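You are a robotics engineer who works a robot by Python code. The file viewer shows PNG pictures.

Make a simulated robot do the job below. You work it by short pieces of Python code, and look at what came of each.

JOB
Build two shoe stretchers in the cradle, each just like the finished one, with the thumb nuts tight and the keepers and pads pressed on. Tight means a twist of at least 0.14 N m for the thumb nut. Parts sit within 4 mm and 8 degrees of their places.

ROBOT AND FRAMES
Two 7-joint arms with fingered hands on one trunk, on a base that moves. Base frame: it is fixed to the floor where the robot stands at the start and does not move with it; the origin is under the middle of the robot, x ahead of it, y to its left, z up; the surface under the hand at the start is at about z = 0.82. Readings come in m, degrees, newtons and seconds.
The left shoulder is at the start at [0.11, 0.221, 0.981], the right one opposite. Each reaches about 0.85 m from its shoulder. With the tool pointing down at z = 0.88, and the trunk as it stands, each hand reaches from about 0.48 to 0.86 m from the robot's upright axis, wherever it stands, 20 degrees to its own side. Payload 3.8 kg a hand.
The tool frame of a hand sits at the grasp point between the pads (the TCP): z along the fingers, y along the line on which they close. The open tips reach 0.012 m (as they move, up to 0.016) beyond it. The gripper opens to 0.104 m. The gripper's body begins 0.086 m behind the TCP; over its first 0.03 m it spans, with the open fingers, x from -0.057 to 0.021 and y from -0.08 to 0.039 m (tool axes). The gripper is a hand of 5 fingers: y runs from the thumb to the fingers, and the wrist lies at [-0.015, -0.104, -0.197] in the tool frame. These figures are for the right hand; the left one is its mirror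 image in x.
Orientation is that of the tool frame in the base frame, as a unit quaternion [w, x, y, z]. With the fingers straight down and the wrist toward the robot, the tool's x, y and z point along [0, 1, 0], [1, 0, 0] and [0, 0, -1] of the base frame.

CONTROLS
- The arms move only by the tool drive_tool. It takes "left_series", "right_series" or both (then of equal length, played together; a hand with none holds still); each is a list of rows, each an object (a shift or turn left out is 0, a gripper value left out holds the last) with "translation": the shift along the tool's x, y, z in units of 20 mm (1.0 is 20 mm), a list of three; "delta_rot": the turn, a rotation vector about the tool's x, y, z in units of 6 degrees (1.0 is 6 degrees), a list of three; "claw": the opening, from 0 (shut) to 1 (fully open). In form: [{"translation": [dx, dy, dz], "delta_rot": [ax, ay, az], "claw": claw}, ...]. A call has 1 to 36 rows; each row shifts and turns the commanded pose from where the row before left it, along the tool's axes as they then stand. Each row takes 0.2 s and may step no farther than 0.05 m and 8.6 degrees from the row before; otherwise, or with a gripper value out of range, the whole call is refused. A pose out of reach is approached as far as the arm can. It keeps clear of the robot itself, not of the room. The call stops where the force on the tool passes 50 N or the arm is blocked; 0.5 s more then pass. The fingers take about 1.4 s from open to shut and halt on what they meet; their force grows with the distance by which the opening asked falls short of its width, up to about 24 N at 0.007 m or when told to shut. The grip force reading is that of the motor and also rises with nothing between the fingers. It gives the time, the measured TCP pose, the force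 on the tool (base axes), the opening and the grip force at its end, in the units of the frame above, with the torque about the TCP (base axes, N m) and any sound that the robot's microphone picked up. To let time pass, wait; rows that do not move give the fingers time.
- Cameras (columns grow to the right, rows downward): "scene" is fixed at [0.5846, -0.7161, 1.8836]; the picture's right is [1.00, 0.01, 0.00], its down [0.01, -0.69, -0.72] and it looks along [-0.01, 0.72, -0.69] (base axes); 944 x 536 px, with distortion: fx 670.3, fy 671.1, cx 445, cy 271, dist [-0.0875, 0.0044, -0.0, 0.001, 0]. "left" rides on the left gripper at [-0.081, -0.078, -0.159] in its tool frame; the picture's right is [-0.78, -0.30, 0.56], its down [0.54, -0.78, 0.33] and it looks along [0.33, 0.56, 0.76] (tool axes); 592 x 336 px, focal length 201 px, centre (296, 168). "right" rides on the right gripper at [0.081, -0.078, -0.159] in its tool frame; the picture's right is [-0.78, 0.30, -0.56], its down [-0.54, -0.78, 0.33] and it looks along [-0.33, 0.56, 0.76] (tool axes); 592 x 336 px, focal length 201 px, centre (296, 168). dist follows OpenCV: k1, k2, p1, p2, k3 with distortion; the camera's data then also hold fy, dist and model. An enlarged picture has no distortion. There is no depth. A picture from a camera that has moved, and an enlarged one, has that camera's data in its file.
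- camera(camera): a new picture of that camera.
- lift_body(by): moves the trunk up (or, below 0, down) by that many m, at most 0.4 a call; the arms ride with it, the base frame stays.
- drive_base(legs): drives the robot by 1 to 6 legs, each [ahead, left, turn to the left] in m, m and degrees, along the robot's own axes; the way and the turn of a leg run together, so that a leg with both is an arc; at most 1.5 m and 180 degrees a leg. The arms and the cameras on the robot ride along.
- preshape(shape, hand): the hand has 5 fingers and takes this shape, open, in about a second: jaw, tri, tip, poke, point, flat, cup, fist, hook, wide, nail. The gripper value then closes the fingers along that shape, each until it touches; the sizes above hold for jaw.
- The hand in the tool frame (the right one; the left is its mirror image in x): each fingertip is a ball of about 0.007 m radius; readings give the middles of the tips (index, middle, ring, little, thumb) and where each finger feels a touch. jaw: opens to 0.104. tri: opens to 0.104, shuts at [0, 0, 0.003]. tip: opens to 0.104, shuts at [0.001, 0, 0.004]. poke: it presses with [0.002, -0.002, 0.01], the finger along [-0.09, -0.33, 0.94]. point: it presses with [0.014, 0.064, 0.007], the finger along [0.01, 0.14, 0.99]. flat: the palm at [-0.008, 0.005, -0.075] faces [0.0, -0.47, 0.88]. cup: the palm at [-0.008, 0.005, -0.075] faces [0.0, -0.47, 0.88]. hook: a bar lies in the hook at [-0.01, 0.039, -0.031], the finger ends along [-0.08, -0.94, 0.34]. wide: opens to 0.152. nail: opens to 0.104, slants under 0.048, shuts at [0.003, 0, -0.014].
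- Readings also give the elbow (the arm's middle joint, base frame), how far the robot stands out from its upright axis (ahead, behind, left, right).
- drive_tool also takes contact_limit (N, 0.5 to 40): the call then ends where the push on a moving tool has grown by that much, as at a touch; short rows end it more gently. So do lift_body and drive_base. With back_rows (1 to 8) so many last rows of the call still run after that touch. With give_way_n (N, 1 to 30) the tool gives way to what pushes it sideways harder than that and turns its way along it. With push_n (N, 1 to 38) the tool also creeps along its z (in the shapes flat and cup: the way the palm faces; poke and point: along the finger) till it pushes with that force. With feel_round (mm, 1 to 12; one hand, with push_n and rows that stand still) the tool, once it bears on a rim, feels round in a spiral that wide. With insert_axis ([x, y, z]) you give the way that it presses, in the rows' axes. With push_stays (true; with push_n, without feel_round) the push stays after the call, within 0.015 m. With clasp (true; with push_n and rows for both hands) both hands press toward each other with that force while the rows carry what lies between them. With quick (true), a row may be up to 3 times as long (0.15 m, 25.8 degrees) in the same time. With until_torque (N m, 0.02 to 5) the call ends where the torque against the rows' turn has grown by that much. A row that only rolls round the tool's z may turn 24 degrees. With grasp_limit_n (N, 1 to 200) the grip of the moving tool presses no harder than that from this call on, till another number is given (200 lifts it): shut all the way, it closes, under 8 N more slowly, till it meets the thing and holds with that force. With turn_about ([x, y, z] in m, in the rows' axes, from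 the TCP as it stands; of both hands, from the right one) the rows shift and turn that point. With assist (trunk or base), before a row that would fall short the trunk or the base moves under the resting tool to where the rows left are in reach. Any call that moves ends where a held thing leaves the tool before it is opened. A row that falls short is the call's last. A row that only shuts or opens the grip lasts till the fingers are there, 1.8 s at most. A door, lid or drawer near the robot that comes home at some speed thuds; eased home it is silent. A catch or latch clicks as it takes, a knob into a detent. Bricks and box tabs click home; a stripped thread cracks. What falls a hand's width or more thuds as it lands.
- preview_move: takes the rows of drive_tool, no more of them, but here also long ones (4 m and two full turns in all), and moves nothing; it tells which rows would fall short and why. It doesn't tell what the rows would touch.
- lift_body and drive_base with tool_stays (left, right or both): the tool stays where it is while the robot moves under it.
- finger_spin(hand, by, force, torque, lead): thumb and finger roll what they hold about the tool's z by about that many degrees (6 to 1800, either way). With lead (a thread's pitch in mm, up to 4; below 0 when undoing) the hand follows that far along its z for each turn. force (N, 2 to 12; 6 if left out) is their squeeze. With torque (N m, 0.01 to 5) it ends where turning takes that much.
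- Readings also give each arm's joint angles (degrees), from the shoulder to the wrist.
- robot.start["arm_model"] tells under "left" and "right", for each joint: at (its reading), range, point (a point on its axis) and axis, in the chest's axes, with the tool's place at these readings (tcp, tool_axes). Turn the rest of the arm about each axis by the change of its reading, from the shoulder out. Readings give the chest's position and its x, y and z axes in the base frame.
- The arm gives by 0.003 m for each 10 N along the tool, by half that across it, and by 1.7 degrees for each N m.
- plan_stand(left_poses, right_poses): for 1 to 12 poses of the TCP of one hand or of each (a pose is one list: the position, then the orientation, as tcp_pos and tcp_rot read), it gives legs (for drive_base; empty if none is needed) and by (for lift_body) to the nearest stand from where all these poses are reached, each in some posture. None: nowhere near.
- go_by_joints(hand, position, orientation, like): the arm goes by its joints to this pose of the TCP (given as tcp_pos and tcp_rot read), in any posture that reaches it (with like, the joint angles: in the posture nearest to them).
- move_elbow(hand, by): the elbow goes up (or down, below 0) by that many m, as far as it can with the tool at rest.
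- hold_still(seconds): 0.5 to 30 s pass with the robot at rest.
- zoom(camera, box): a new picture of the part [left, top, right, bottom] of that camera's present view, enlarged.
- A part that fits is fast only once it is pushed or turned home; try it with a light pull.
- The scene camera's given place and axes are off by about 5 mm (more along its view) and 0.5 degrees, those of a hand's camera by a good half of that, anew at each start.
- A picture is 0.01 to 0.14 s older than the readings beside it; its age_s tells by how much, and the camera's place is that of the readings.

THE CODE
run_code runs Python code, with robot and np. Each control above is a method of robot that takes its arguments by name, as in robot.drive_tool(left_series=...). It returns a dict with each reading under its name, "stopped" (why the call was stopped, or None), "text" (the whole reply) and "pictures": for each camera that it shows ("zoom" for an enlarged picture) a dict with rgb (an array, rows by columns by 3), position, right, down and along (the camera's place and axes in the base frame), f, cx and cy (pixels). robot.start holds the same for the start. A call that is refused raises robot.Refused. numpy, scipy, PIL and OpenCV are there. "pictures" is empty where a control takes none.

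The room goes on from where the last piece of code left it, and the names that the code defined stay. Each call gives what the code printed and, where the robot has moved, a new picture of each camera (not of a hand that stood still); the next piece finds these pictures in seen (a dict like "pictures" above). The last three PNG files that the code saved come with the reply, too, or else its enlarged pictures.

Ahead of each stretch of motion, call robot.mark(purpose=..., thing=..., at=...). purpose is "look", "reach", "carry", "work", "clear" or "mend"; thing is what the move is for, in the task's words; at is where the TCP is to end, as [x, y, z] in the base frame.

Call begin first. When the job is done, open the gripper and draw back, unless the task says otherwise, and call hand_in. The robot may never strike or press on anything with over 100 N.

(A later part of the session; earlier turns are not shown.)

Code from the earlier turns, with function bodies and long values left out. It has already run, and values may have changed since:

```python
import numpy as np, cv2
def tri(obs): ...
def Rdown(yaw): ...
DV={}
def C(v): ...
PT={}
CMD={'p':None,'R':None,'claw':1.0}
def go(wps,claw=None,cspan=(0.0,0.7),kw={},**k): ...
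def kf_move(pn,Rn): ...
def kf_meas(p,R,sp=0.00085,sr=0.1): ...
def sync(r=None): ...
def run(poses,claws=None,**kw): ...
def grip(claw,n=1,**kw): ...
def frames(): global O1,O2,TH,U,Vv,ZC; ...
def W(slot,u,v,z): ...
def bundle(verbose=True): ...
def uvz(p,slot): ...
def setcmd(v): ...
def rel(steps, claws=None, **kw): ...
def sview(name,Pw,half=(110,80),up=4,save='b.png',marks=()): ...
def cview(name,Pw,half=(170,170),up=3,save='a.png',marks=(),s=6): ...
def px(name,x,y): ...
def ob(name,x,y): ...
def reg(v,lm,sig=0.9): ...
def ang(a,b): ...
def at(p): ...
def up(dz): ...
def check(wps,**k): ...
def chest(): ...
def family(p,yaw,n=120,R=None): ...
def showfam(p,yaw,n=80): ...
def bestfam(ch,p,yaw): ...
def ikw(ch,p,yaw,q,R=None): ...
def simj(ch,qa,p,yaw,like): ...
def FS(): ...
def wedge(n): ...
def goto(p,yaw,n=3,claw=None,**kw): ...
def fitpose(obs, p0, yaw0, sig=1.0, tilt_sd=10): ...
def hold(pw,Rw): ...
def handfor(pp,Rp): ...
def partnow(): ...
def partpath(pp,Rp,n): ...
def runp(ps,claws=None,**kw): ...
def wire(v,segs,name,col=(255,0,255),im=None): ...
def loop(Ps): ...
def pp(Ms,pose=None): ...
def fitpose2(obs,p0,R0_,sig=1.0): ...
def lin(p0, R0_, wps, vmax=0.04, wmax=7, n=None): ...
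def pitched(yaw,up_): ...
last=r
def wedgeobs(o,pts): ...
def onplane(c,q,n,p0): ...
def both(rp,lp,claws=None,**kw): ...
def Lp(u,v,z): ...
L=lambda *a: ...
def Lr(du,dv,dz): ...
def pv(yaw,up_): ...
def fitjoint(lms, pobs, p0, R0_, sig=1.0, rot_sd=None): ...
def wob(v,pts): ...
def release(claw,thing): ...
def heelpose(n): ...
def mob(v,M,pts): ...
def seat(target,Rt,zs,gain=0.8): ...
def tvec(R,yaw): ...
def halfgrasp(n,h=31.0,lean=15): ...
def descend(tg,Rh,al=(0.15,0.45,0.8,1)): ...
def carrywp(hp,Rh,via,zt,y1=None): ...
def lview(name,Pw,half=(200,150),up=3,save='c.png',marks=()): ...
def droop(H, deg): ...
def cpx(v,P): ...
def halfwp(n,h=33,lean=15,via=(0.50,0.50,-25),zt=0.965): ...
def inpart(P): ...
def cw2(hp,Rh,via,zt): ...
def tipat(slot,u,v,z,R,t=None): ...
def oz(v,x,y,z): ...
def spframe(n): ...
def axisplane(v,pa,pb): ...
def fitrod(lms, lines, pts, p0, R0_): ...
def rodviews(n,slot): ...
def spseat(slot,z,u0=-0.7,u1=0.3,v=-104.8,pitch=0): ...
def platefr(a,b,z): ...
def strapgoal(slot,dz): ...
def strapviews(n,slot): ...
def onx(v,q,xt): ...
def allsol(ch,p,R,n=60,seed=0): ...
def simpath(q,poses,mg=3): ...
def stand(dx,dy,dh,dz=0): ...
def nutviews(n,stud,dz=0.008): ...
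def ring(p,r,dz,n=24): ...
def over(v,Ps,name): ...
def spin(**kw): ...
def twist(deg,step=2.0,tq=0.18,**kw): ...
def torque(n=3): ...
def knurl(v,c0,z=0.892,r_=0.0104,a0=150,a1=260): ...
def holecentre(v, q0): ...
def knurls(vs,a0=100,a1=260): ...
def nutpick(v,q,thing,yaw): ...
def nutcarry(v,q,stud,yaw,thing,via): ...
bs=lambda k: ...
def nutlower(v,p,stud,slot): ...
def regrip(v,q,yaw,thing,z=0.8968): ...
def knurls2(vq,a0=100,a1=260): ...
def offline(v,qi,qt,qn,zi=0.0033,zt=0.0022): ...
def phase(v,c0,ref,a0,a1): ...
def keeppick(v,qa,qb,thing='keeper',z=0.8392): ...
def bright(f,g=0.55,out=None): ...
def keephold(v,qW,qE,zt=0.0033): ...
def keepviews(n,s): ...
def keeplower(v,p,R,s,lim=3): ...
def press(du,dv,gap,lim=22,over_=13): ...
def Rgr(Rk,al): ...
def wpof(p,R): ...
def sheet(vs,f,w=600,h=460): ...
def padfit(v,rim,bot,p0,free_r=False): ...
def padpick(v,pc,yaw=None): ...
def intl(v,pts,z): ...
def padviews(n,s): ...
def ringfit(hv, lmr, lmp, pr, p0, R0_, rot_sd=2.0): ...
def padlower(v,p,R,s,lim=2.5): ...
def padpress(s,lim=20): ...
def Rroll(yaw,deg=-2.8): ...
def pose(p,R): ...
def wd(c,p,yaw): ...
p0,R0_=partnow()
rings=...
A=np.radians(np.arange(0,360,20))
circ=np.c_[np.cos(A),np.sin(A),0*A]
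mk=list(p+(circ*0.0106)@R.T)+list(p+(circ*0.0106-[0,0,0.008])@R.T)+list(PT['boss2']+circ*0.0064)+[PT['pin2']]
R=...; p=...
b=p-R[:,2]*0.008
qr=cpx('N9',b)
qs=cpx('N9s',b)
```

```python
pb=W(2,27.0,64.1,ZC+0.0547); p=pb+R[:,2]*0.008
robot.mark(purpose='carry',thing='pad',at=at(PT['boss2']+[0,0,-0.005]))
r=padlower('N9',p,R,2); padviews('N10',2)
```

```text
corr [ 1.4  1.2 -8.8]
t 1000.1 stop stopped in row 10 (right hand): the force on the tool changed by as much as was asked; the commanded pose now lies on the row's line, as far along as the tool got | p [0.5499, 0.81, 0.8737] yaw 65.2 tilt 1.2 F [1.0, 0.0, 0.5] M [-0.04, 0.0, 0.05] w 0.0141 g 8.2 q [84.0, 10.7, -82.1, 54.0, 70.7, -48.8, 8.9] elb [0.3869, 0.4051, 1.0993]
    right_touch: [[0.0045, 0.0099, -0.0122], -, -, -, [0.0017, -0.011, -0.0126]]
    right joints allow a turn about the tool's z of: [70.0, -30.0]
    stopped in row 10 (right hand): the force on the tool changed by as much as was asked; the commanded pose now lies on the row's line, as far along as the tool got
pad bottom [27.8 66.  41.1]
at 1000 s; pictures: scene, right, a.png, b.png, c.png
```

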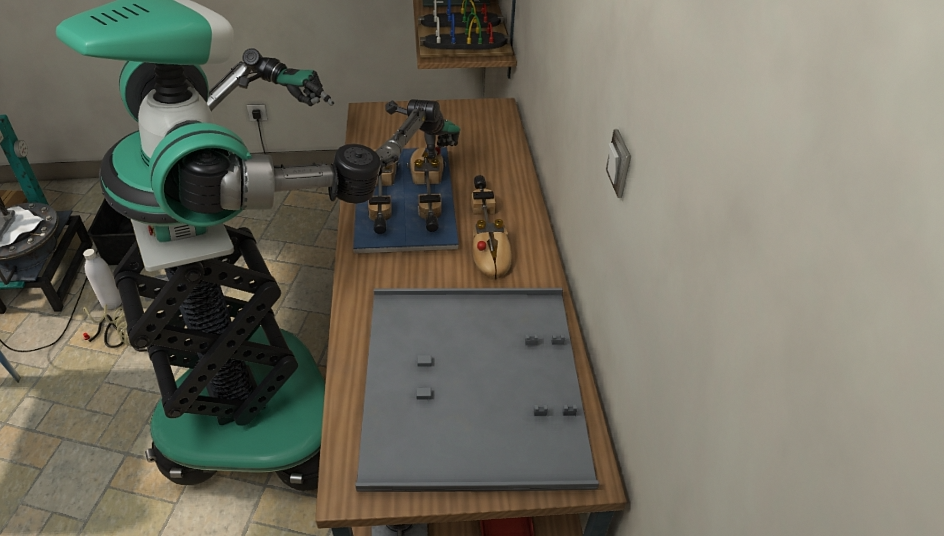

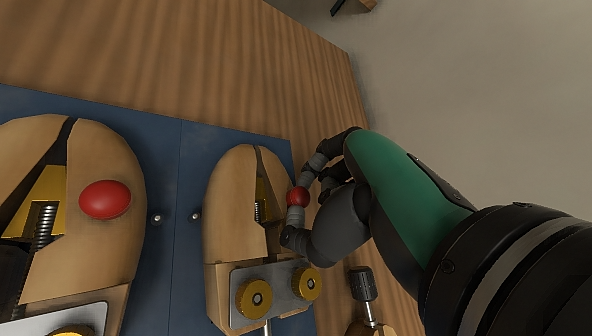

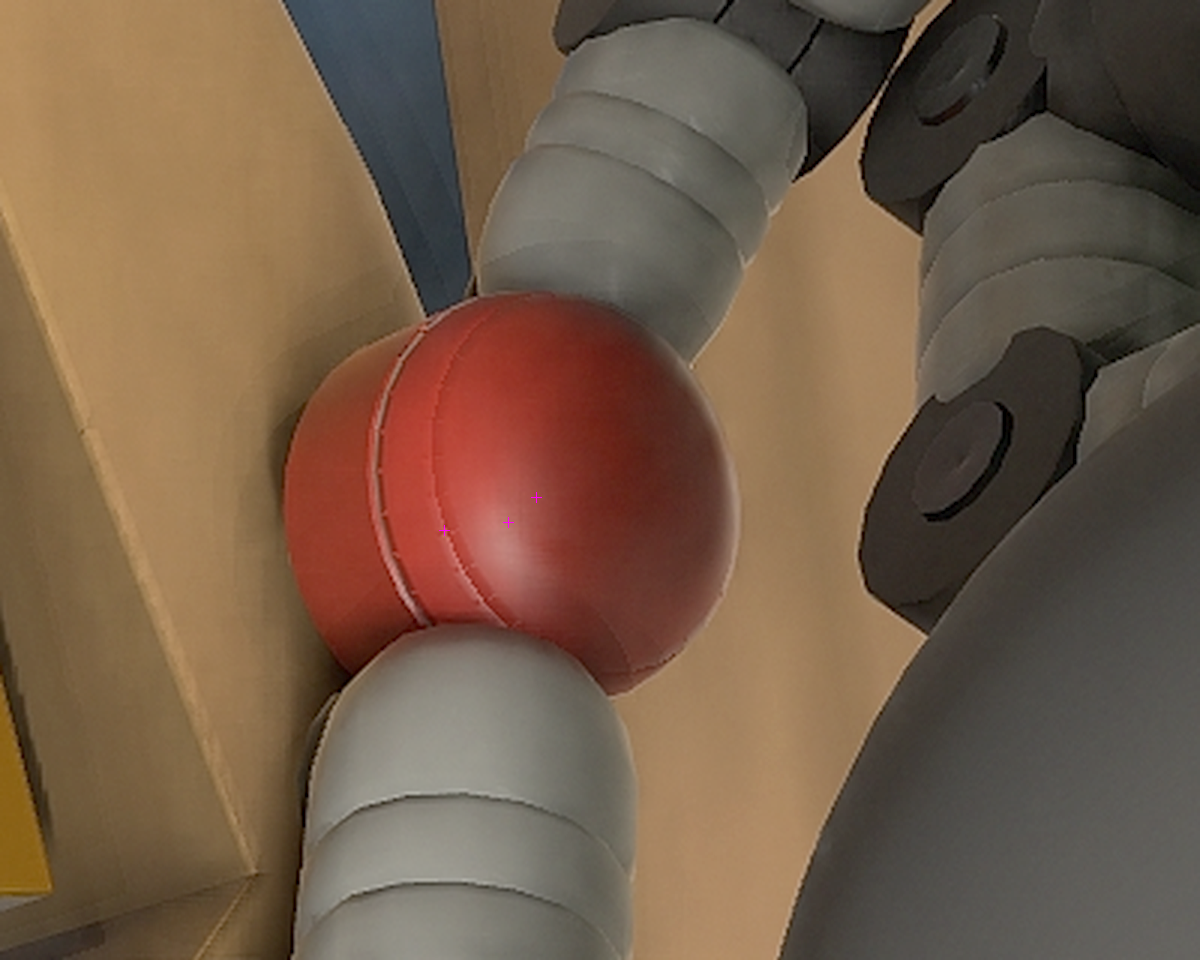

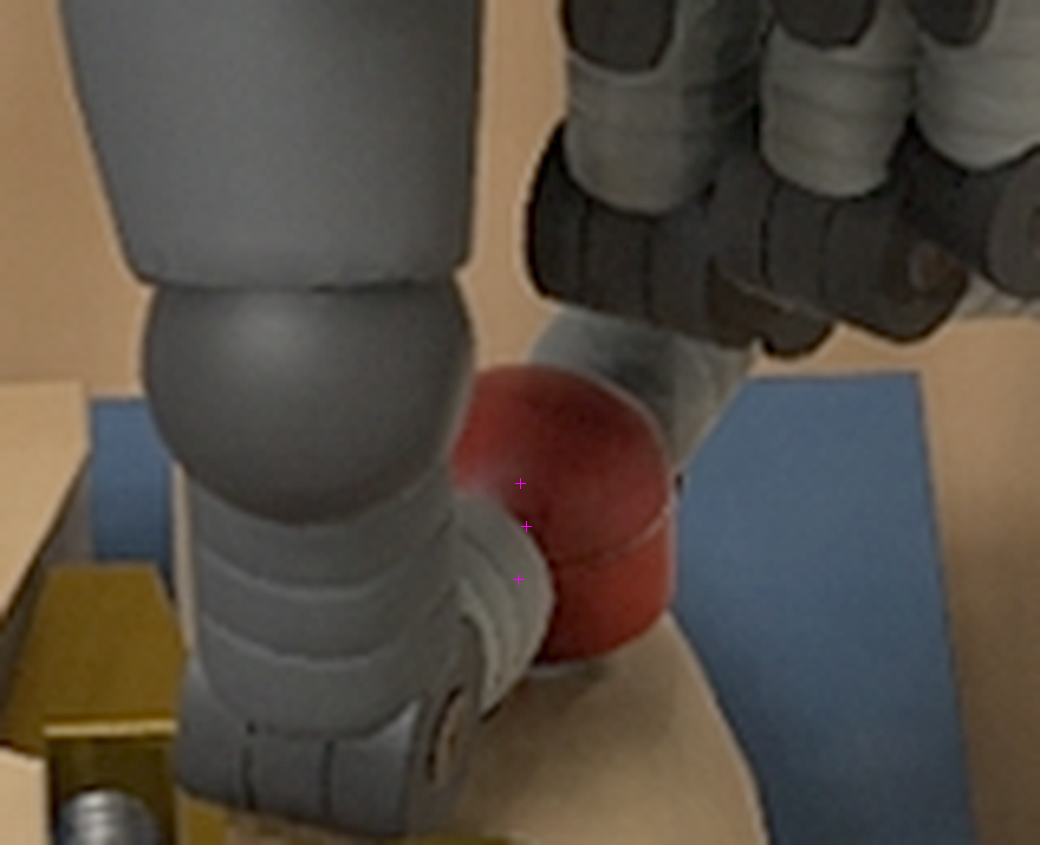

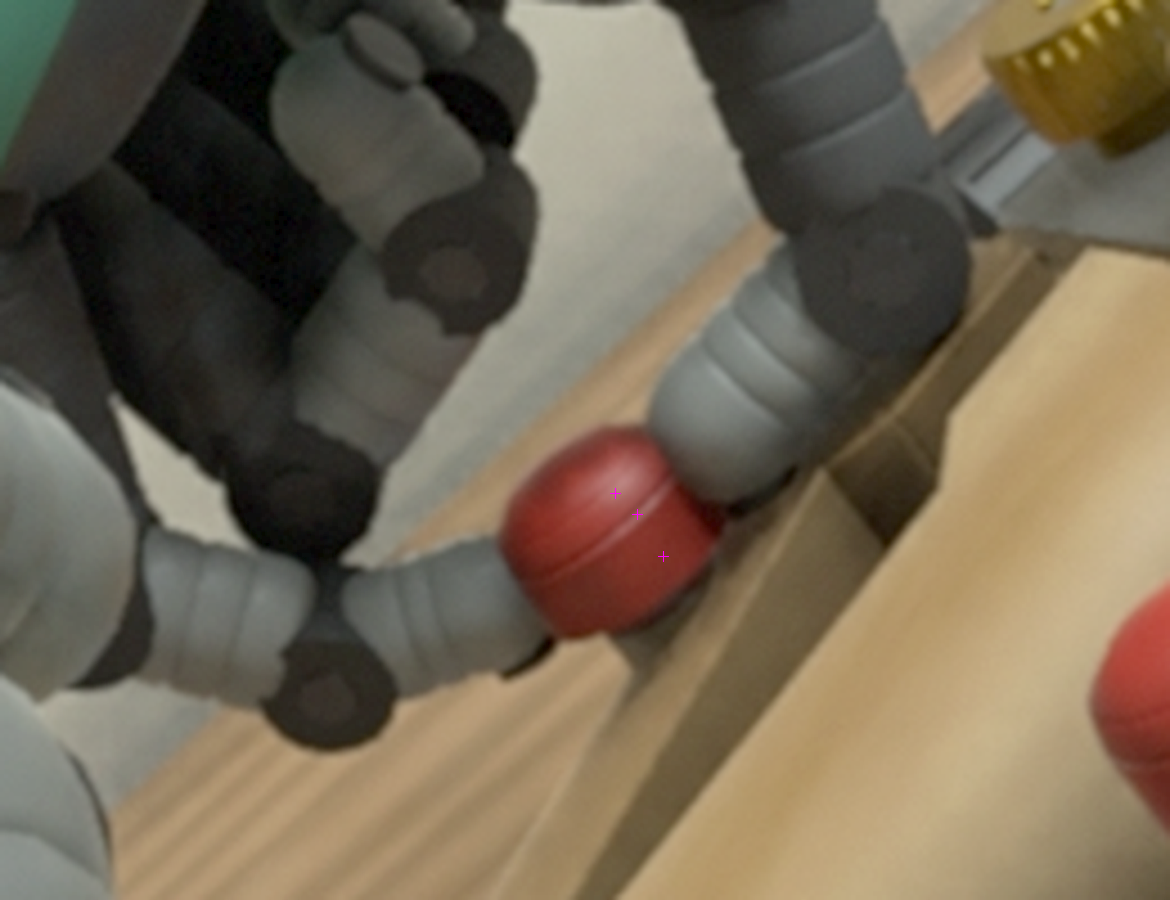

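```python
import inspect
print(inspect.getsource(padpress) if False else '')
print(CMD['p'], last.get('tcp_pos') if isinstance(last,dict) else None)
robot.mark(purpose='work',thing='pad',at=at(PT['pin2']+[0,0,0.002]))
r=grip(0.28,1)
padviews('N11',2)
```

```text
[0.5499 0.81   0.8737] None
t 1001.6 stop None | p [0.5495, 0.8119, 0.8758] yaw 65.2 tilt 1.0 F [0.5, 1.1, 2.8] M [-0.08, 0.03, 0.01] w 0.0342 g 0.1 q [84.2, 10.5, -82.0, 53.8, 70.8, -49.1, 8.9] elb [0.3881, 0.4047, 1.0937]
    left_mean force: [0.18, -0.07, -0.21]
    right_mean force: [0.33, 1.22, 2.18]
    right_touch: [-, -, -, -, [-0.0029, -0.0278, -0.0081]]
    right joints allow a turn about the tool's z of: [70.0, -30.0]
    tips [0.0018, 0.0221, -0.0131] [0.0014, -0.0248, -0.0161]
at 1002 s; pictures: scene, right, a.png, b.png, c.png
```

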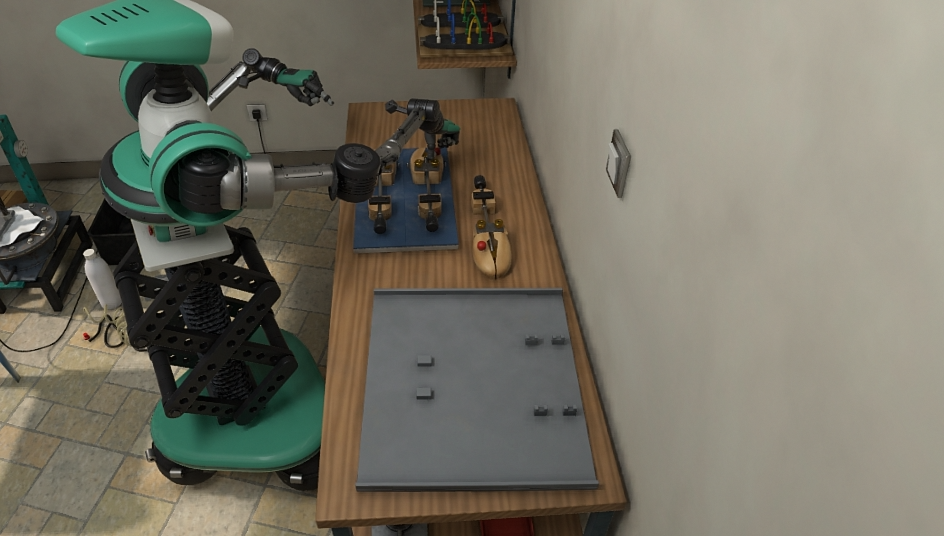

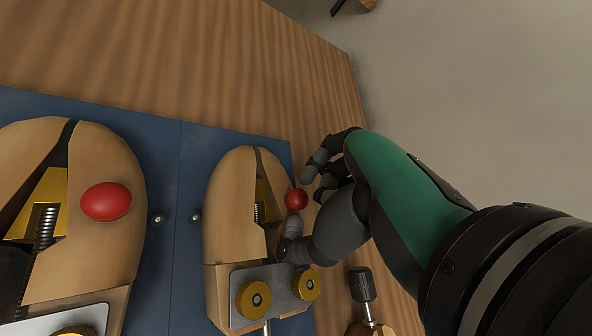

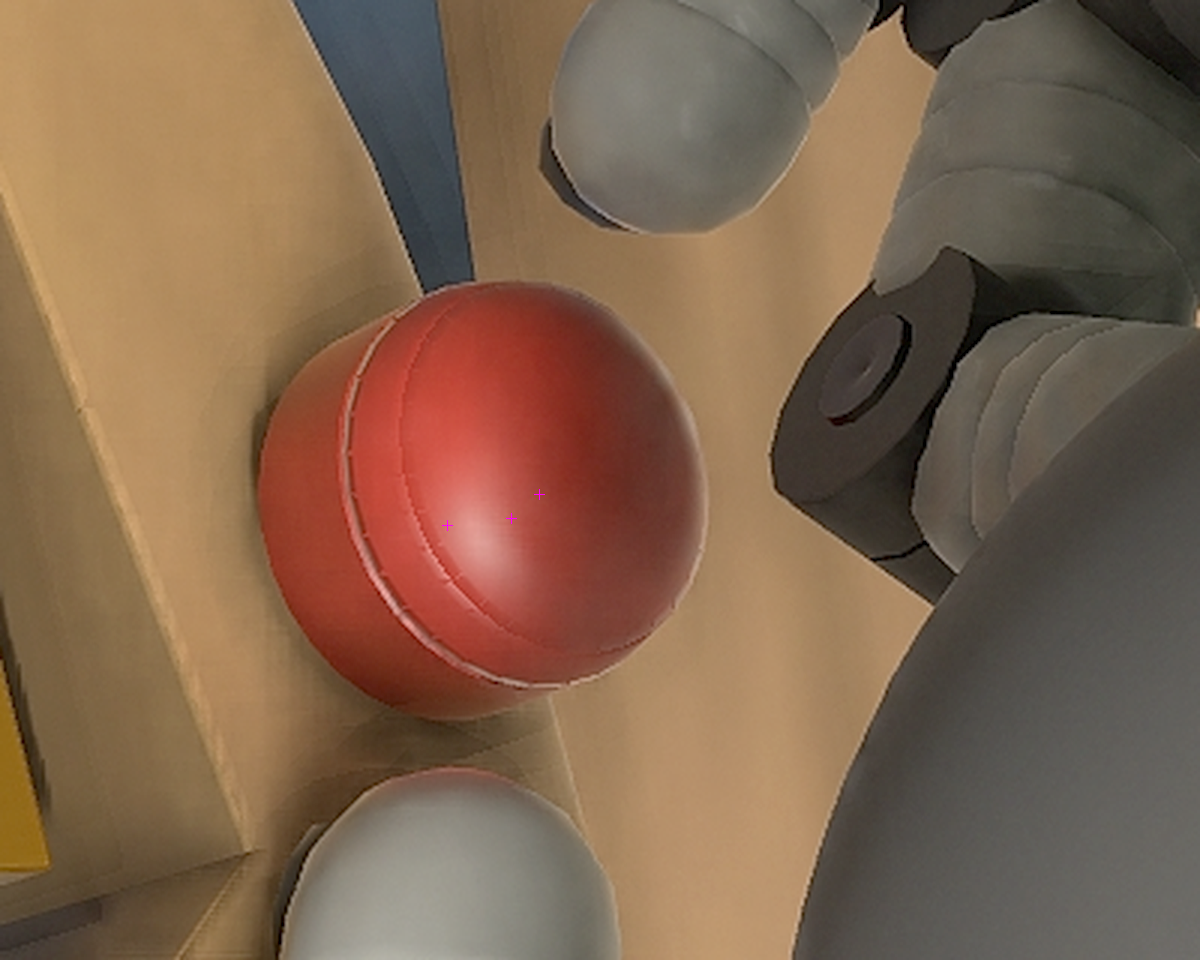

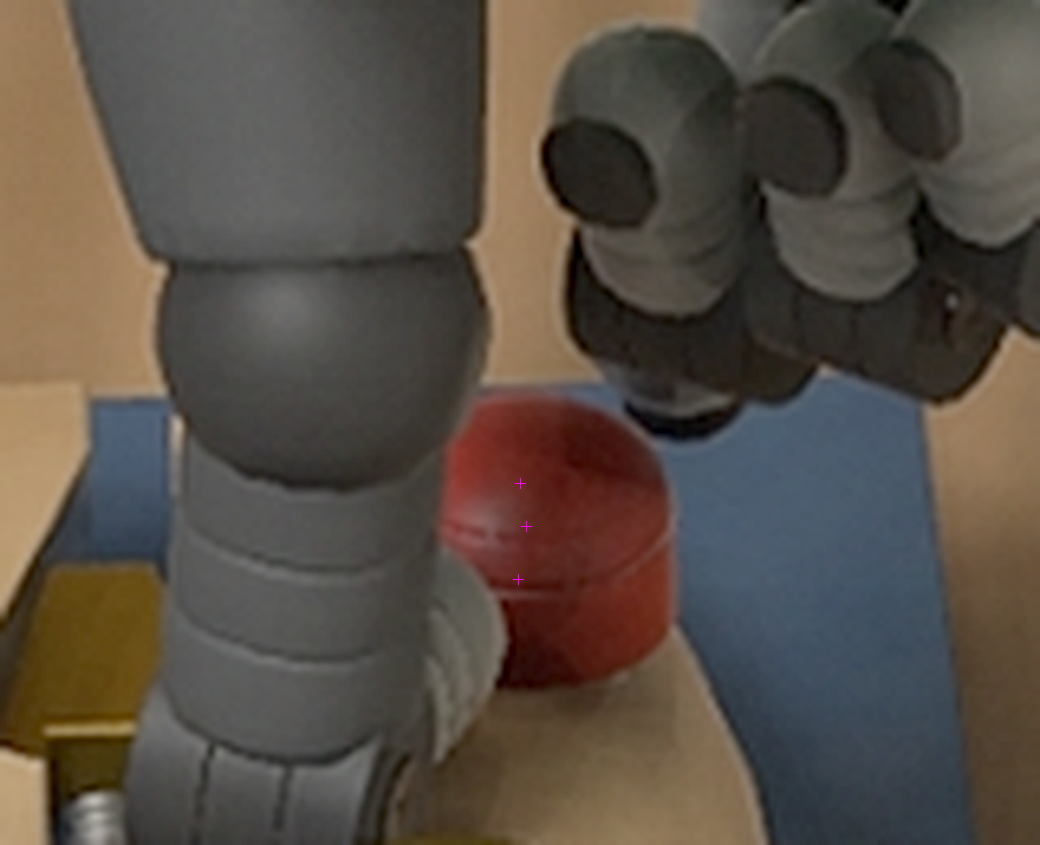

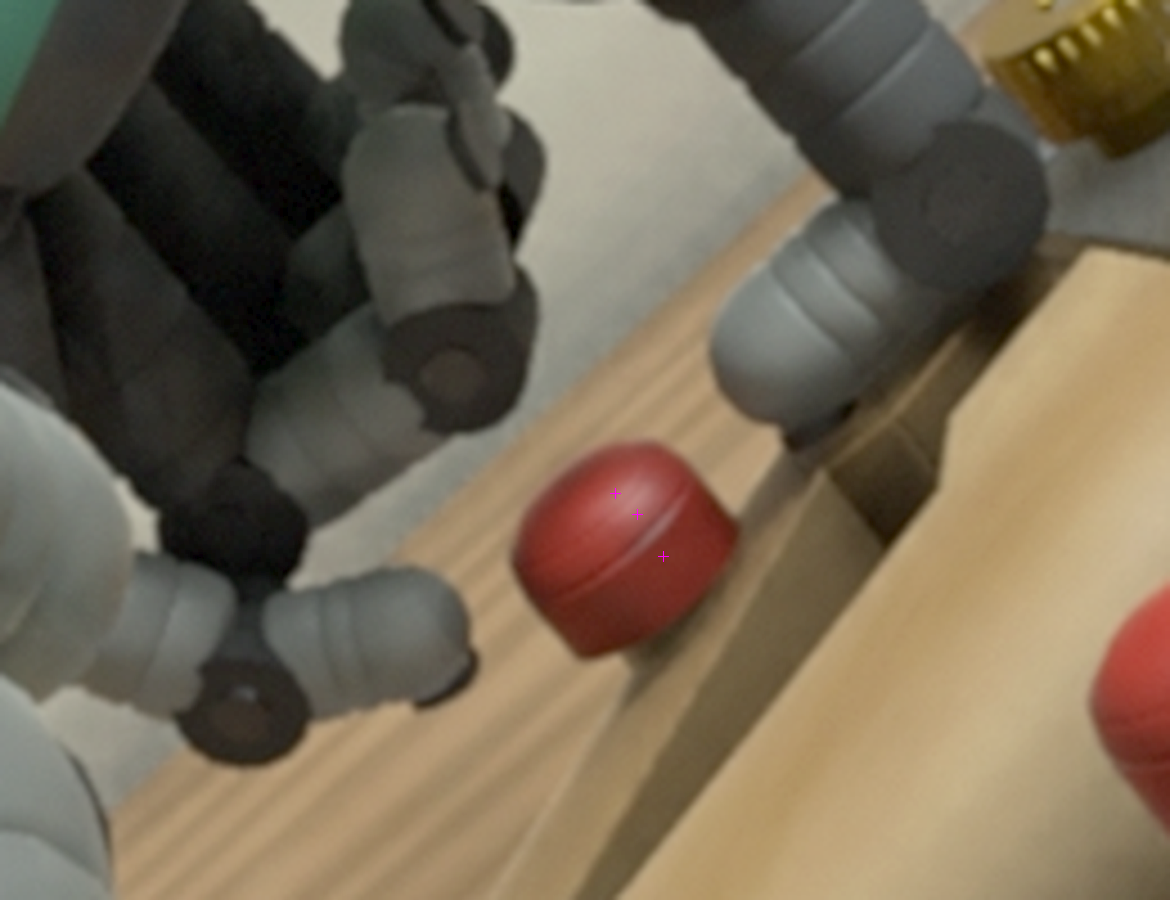

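```python
setcmd('N10'); OFF=np.zeros(3)
print(CMD['p'])
r=padpress(2)
print(r['text'][-1200:] if isinstance(r,dict) else r)
```

```text
[0.5504 0.8102 0.8739]
to contact -0.7909328285401601 0.04580179069866478 12.716293401748846
t 1003.2 stop None | p [0.5491, 0.8114, 0.893] yaw 65.0 tilt 1.2 F [0.4, -0.5, 0.2] M [-0.03, -0.02, 0.01] w 0.0084 g 0.0 q [85.4, 11.3, -81.2, 55.6, 70.7, -50.7, 9.7] elb [0.3919, 0.4012, 1.1037]
    right joints allow a turn about the tool's z of: [80.0, -30.0]
    read-cmd mm [-0.5  1.2  1.4] deg [ 0.06 -0.07 -0.04]
t 1005.6 stop None | p [0.5482, 0.8109, 0.8851] yaw 65.2 tilt 2.0 F [-2.2, -1.1, 15.1] M [0.0, 0.01, -0.02] w 0.0 g 19.9 q [84.2, 11.0, -81.1, 54.9, 70.1, -49.3, 9.2] elb [0.3891, 0.402, 1.0981]
    right joints allow a turn about the tool's z of: [70.0, -30.0]
    heard: snap
    read-cmd mm [-1.3  0.5  9.7] deg [ 0.8  -0.34  0.11]
    FELL SHORT
[0.0046, 0.0018, -0.0151] [0.0013, -0.0073, -0.0164]
0.17]
left_force: [0.1, -0.2, 0.4]
left_moment: [-0.01, 0.02, 0.01]
left_gripper_width: 0.0
left_grasp_force: 0.0
left_shape: point
left_fingertips: [[-0.0141, 0.0632, -0.0001], [0.0098, -0.007, -0.0591], [0.0246, -0.0096, -0.0616], [0.037, -0.0103, -0.0672], [-0.0184, 0.0296, -0.0272]]
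left_joint angles: [-5.5, 32.1, 30.0, 121.4, 95.8, -71.6, -49.5]
left_elbow: [-0.1938, 0.8078, 0.9195]
right_tcp_pos: [0.5482, 0.8109, 0.8851]
right_tcp_rot: [0.004, 0.215, 0.977, 0.017]
right_force: [-2.2, -1.1, 15.1]
right_moment: [0.0, 0.01, -0.02]
right_gripper_width: 0.0
right_grasp_force: 19.9
right_shape: nail
right_fingertips: [[0.0046, 0.0018, -0.0151], [-0.008, -0.0031, -0.0589], [-0.0248, -0.0047, -0.0661], [-0.0371, -0.0062, -0.07], [0.0013, -0.0073, -0.0164]]
right_joint angles: [84.2, 11.0, -81.1, 54.9, 70.1, -49.3, 9.2]
right_elbow: [0.3891, 0.402, 1.0981]
right joints allow a turn about the tool's z of: [70.0, -30.0]
trunk travel left (down, up): [-0.236, 0.22]
robot x, y, heading: [-0.0231, 0.4617, 29.0]
stands out: [0.722, 0.383, 0.497, 0.336]
chest position: [-0.0157, 0.461, 1.1636]
chest axes: [[0.868, 0.4804, -0.1256], [-0.4842, 0.875, 0.0], [0.1098, 0.0608, 0.9921]]
heard: snap
at 1006 s; pictures: scene, right
```

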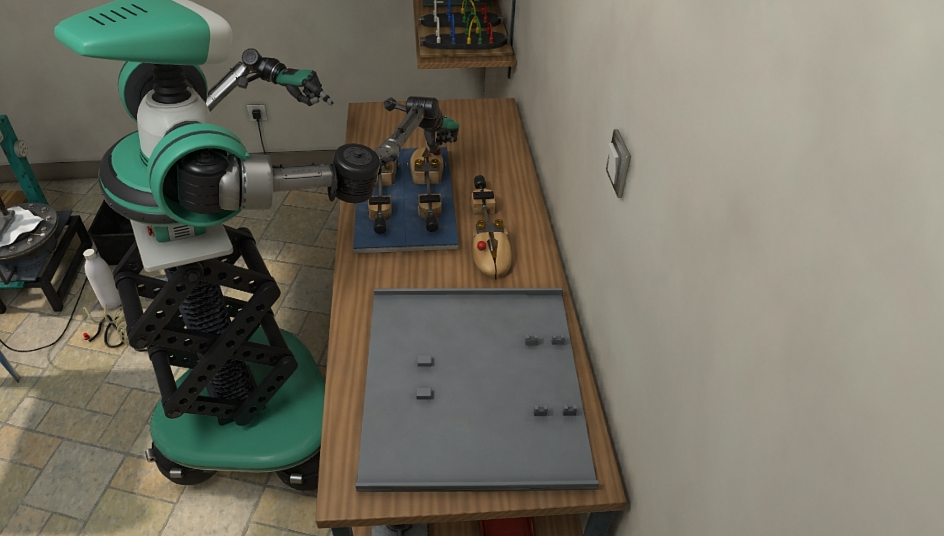

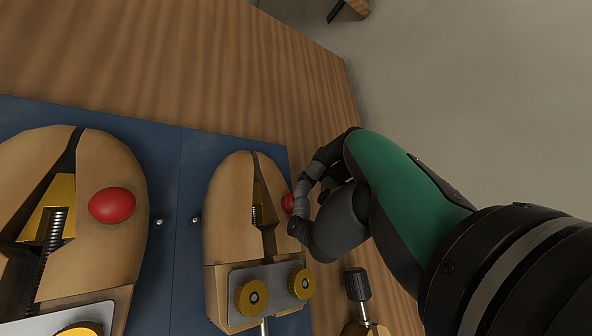

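```python
print(CMD['p'])
import inspect
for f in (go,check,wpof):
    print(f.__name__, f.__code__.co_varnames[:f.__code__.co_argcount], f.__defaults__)
print(wpof(CMD['p'],CMD['R']))
```

```text
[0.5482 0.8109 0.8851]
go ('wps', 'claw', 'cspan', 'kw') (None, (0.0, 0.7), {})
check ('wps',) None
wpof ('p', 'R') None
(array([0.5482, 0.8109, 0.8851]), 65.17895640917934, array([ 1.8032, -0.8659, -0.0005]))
at 1006 s; pictures: none, as the robot has not moved
```

```python
CMD['p']=CMD['p']-np.array([-0.0013,0.0005,0.0097])
for end,yaw in [((0.45,0.68,1.03),58),((0.42,0.62,1.04),50),((0.46,0.70,1.02),60)]:
    wp=[wpof(np.array([0.5495,0.8104,0.945]),Rdown(65)), wpof(np.array(end),Rdown(yaw))]
    print(end); print(check(wp))
```

```text
(0.45, 0.68, 1.03)
True
(0.42, 0.62, 1.04)
True
(0.46, 0.7, 1.02)
True
at 1006 s; pictures: scene
```

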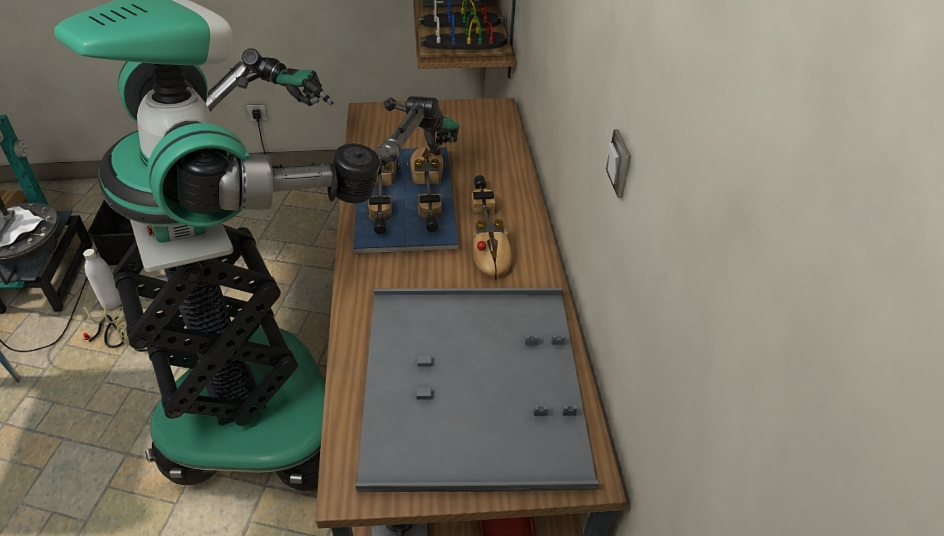

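```python
end=np.array((0.45,0.68,1.03))
robot.mark(purpose='clear',thing='pad',at=at(end))
wp=[wpof(np.array([0.5495,0.8104,0.945]),Rdown(65)), wpof(end,Rdown(58))]
r=go(wp,claw=1.0,cspan=(0.3,1.0))
```

```text
t 1008.1 stop None | p [0.4521, 0.6826, 1.0301] yaw 57.8 tilt 0.6 F [-0.5, 0.3, 0.6] M [-0.02, -0.01, 0.01] w 0.0646 g 0.2 q [96.4, 39.0, -77.1, 107.2, 69.5, -73.7, 40.6] elb [0.4199, 0.2648, 1.1603]
    right joints allow a turn about the tool's z of: [160.0, -130.0]
    read-cmd mm [2.1 2.6 0.1] deg [-0.55  0.16 -0.16]
at 1008 s; pictures: scene, right
```

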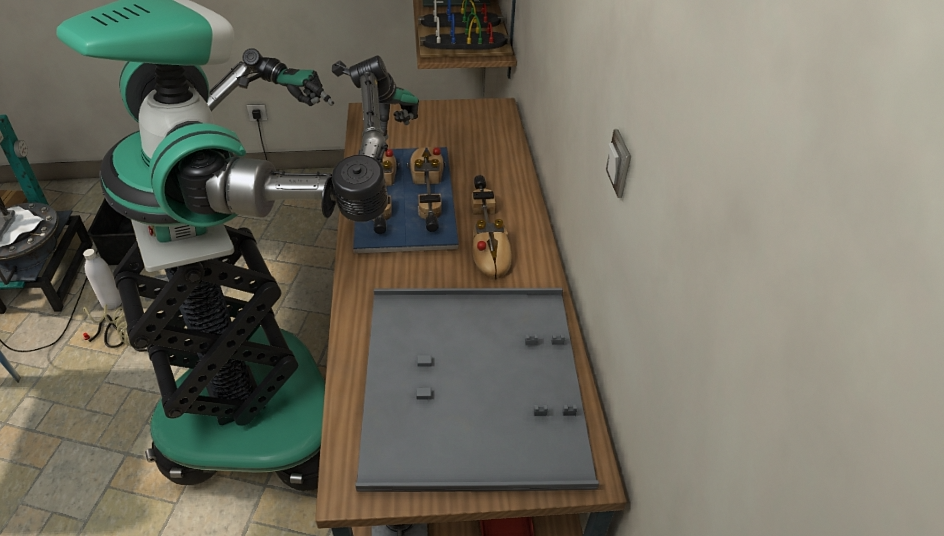

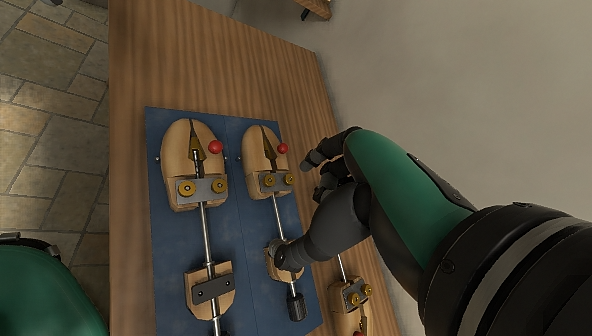

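```python
from PIL import Image
def sv(z,f,s=1.0):
    im=Image.fromarray(z['pictures']['zoom']['rgb'])
    if s!=1: im=im.resize((int(im.width*s),int(im.height*s)),Image.LANCZOS)
    im.save(f); print(im.size)
sv(robot.zoom(camera='scene',box=[350,135,530,290]),'a.png',1.6)
sv(robot.zoom(camera='right',box=[140,100,330,230]),'b.png',2.0)
sv(robot.zoom(camera='right',box=[150,200,380,336]),'c.png',2.0)
```

```text
(1510, 857)
(1184, 672)
(1184, 672)
at 1012 s; pictures: a.png, b.png, c.png
```

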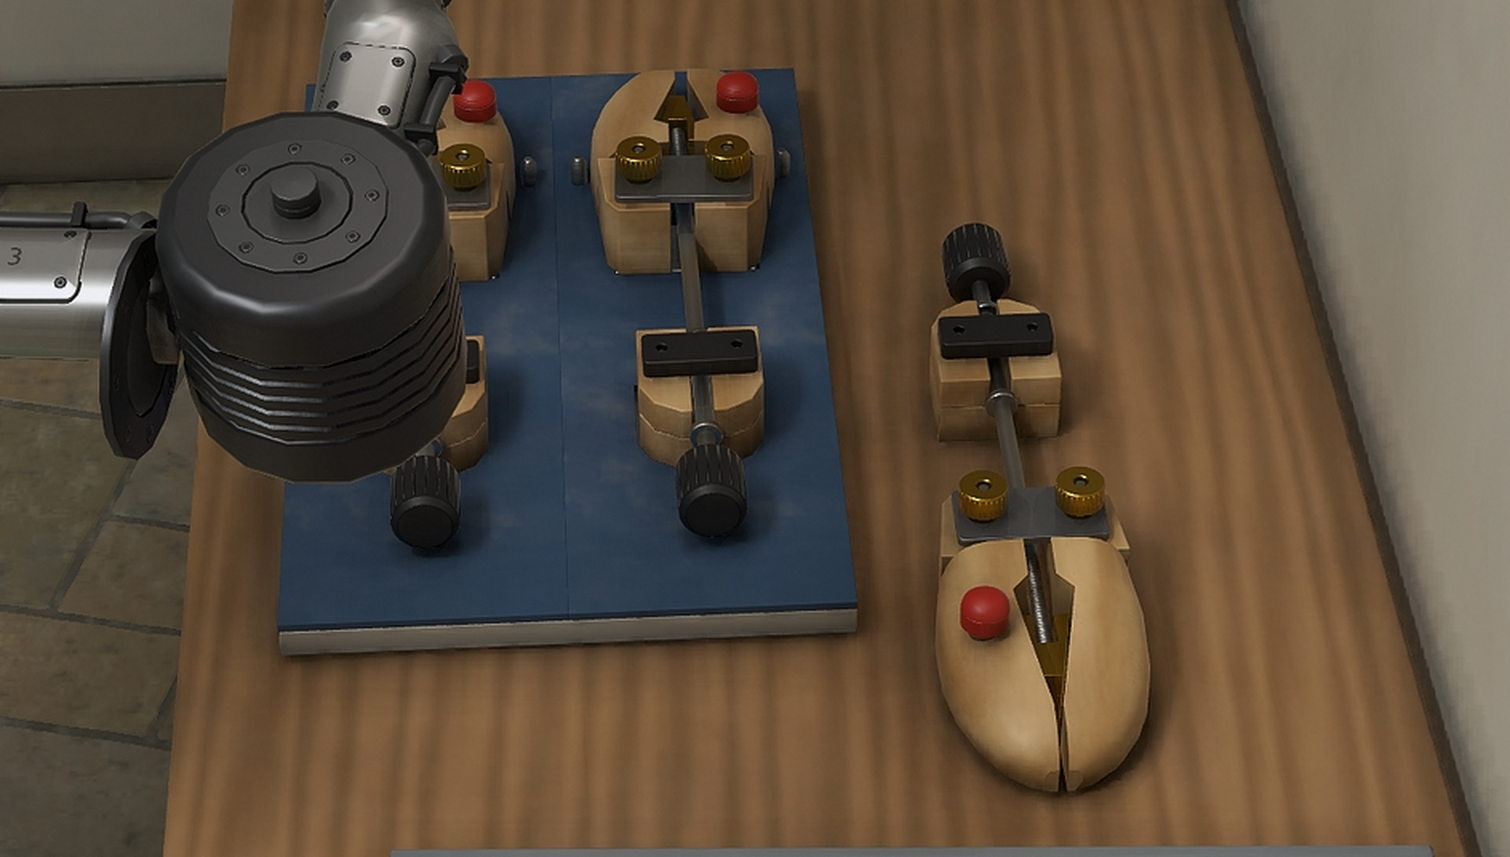

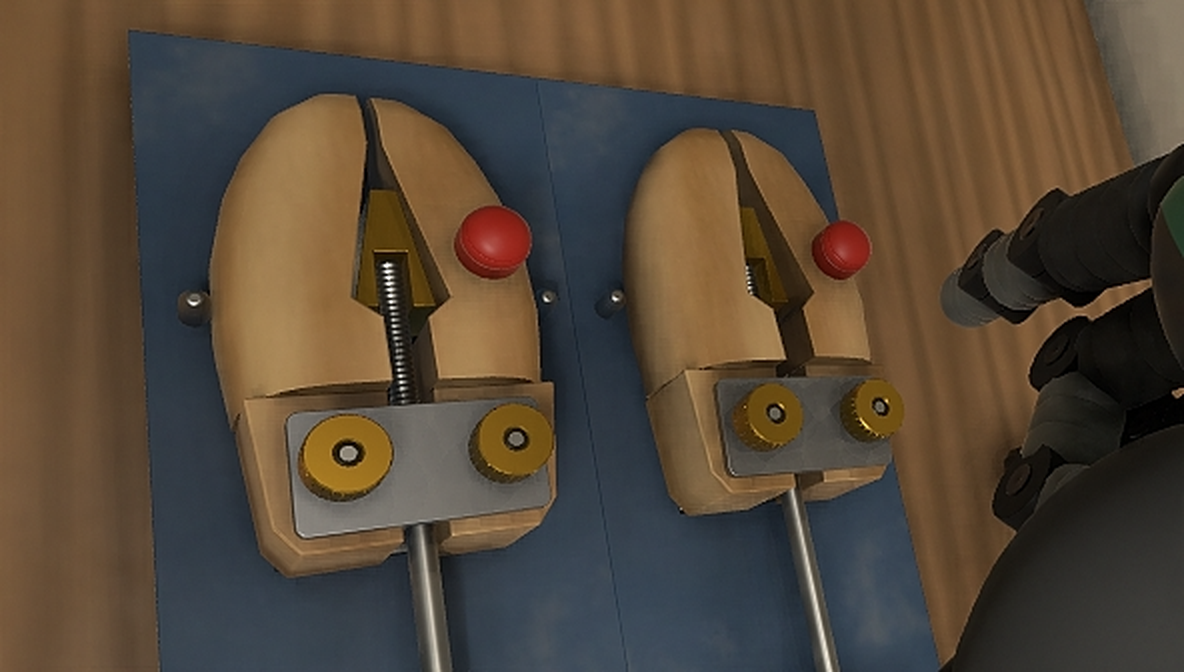

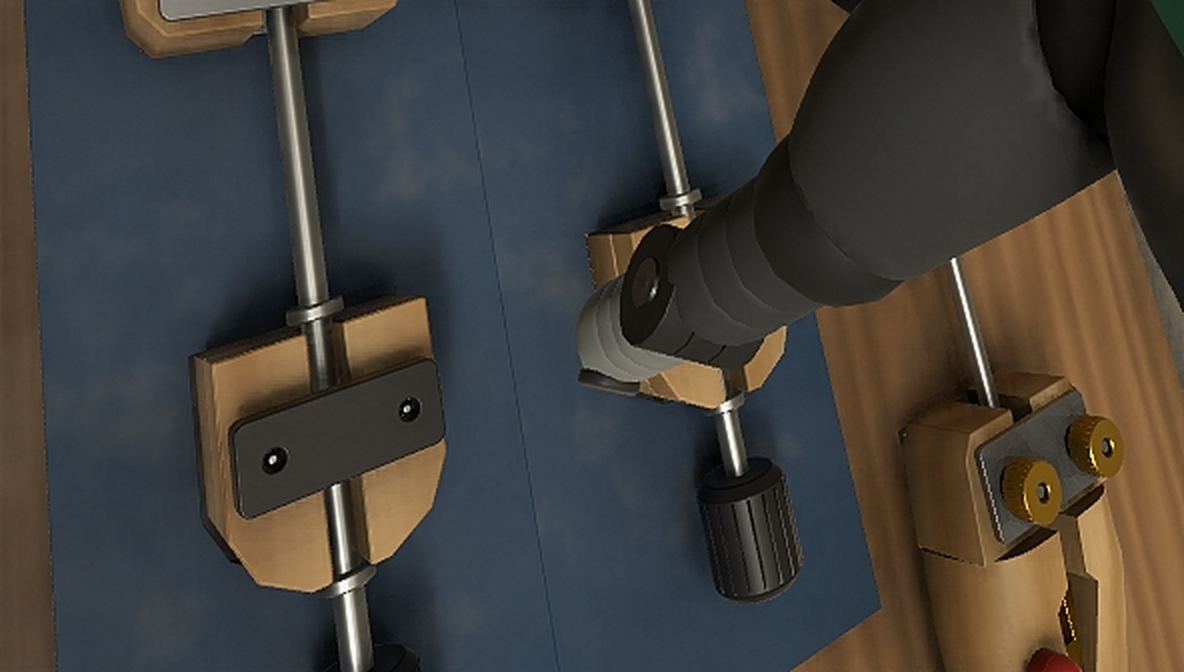

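```python
lp=r['left_tcp_pos']; print(lp)
robot.mark(purpose='clear',thing='shoe stretchers',at=[float(x) for x in lp])
r2=robot.preshape(shape='jaw',hand='left')
for k in ('stopped','left_tcp_pos','left_gripper_width','left_force','right_tcp_pos','right_gripper_width','right_force','heard'):
    print(k,r2.get(k))
```

```text
[0.22, 0.9059, 0.9584]
stopped None
left_tcp_pos [0.22, 0.9059, 0.9583]
left_gripper_width 0.0918
left_force [0.0, 0.2, -0.1]
right_tcp_pos [0.4517, 0.6824, 1.0297]
right_gripper_width 0.092
right_force [0.5, -0.1, -0.7]
heard None
at 1013 s; pictures: scene, right, left
```

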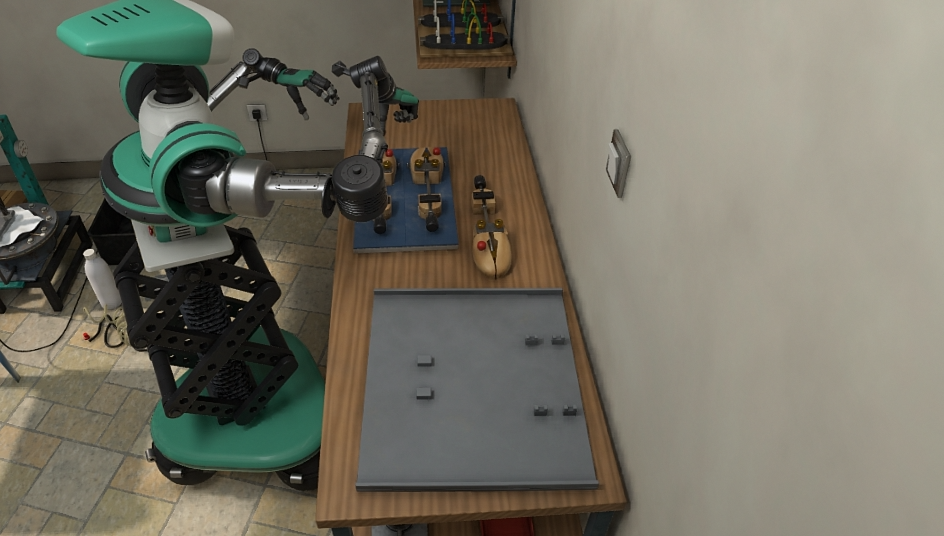

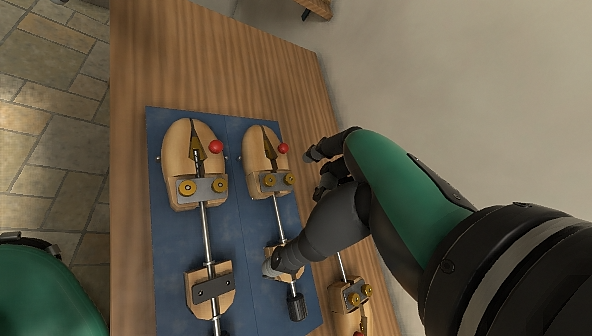

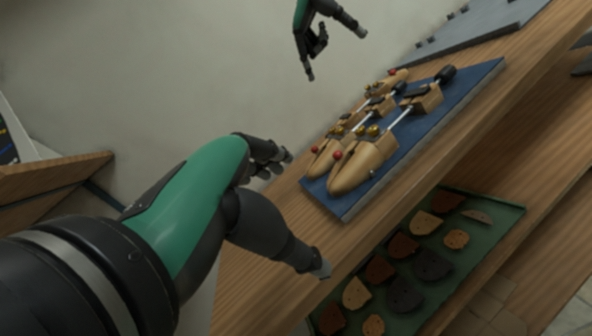

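```python
sv(robot.zoom(camera='left',box=[295,55,475,210]),'a.png',2.2)
```

```text
(1302, 739)
at 1015 s; pictures: a.png
```

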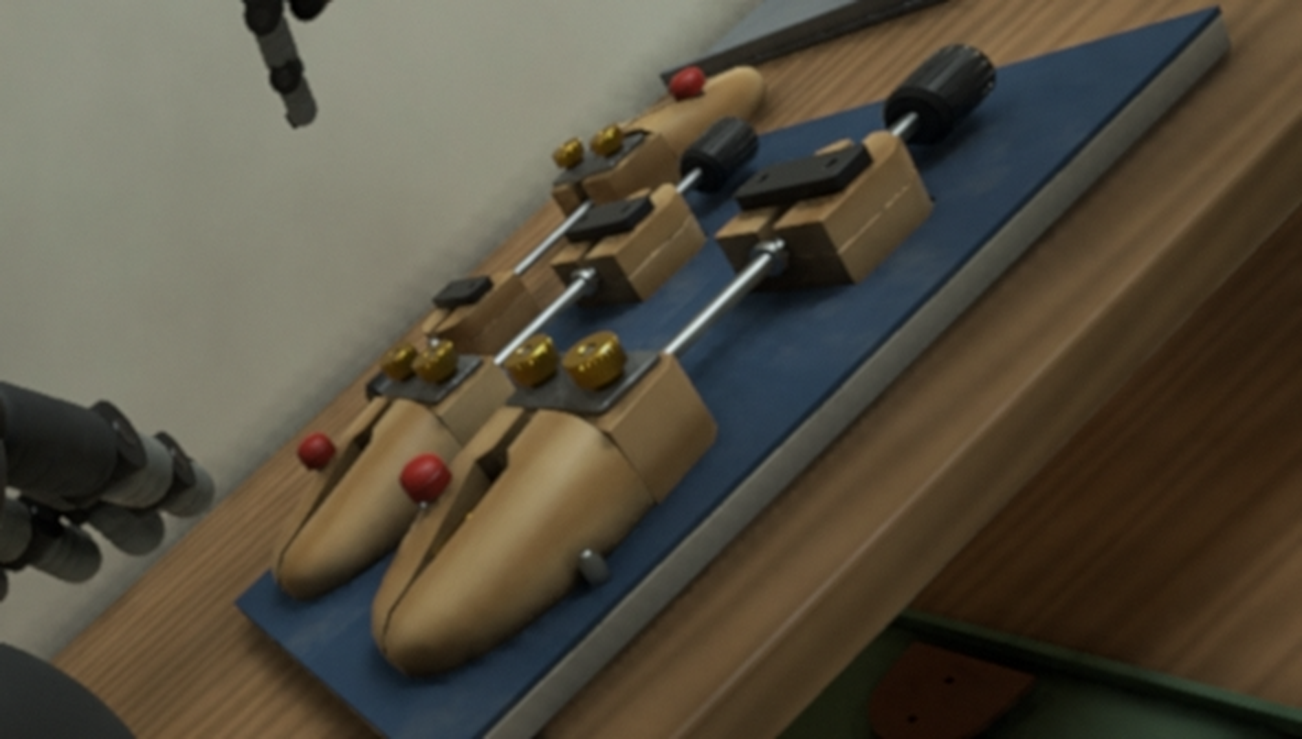

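Request:
hand_in()

```text
Handed in.
```

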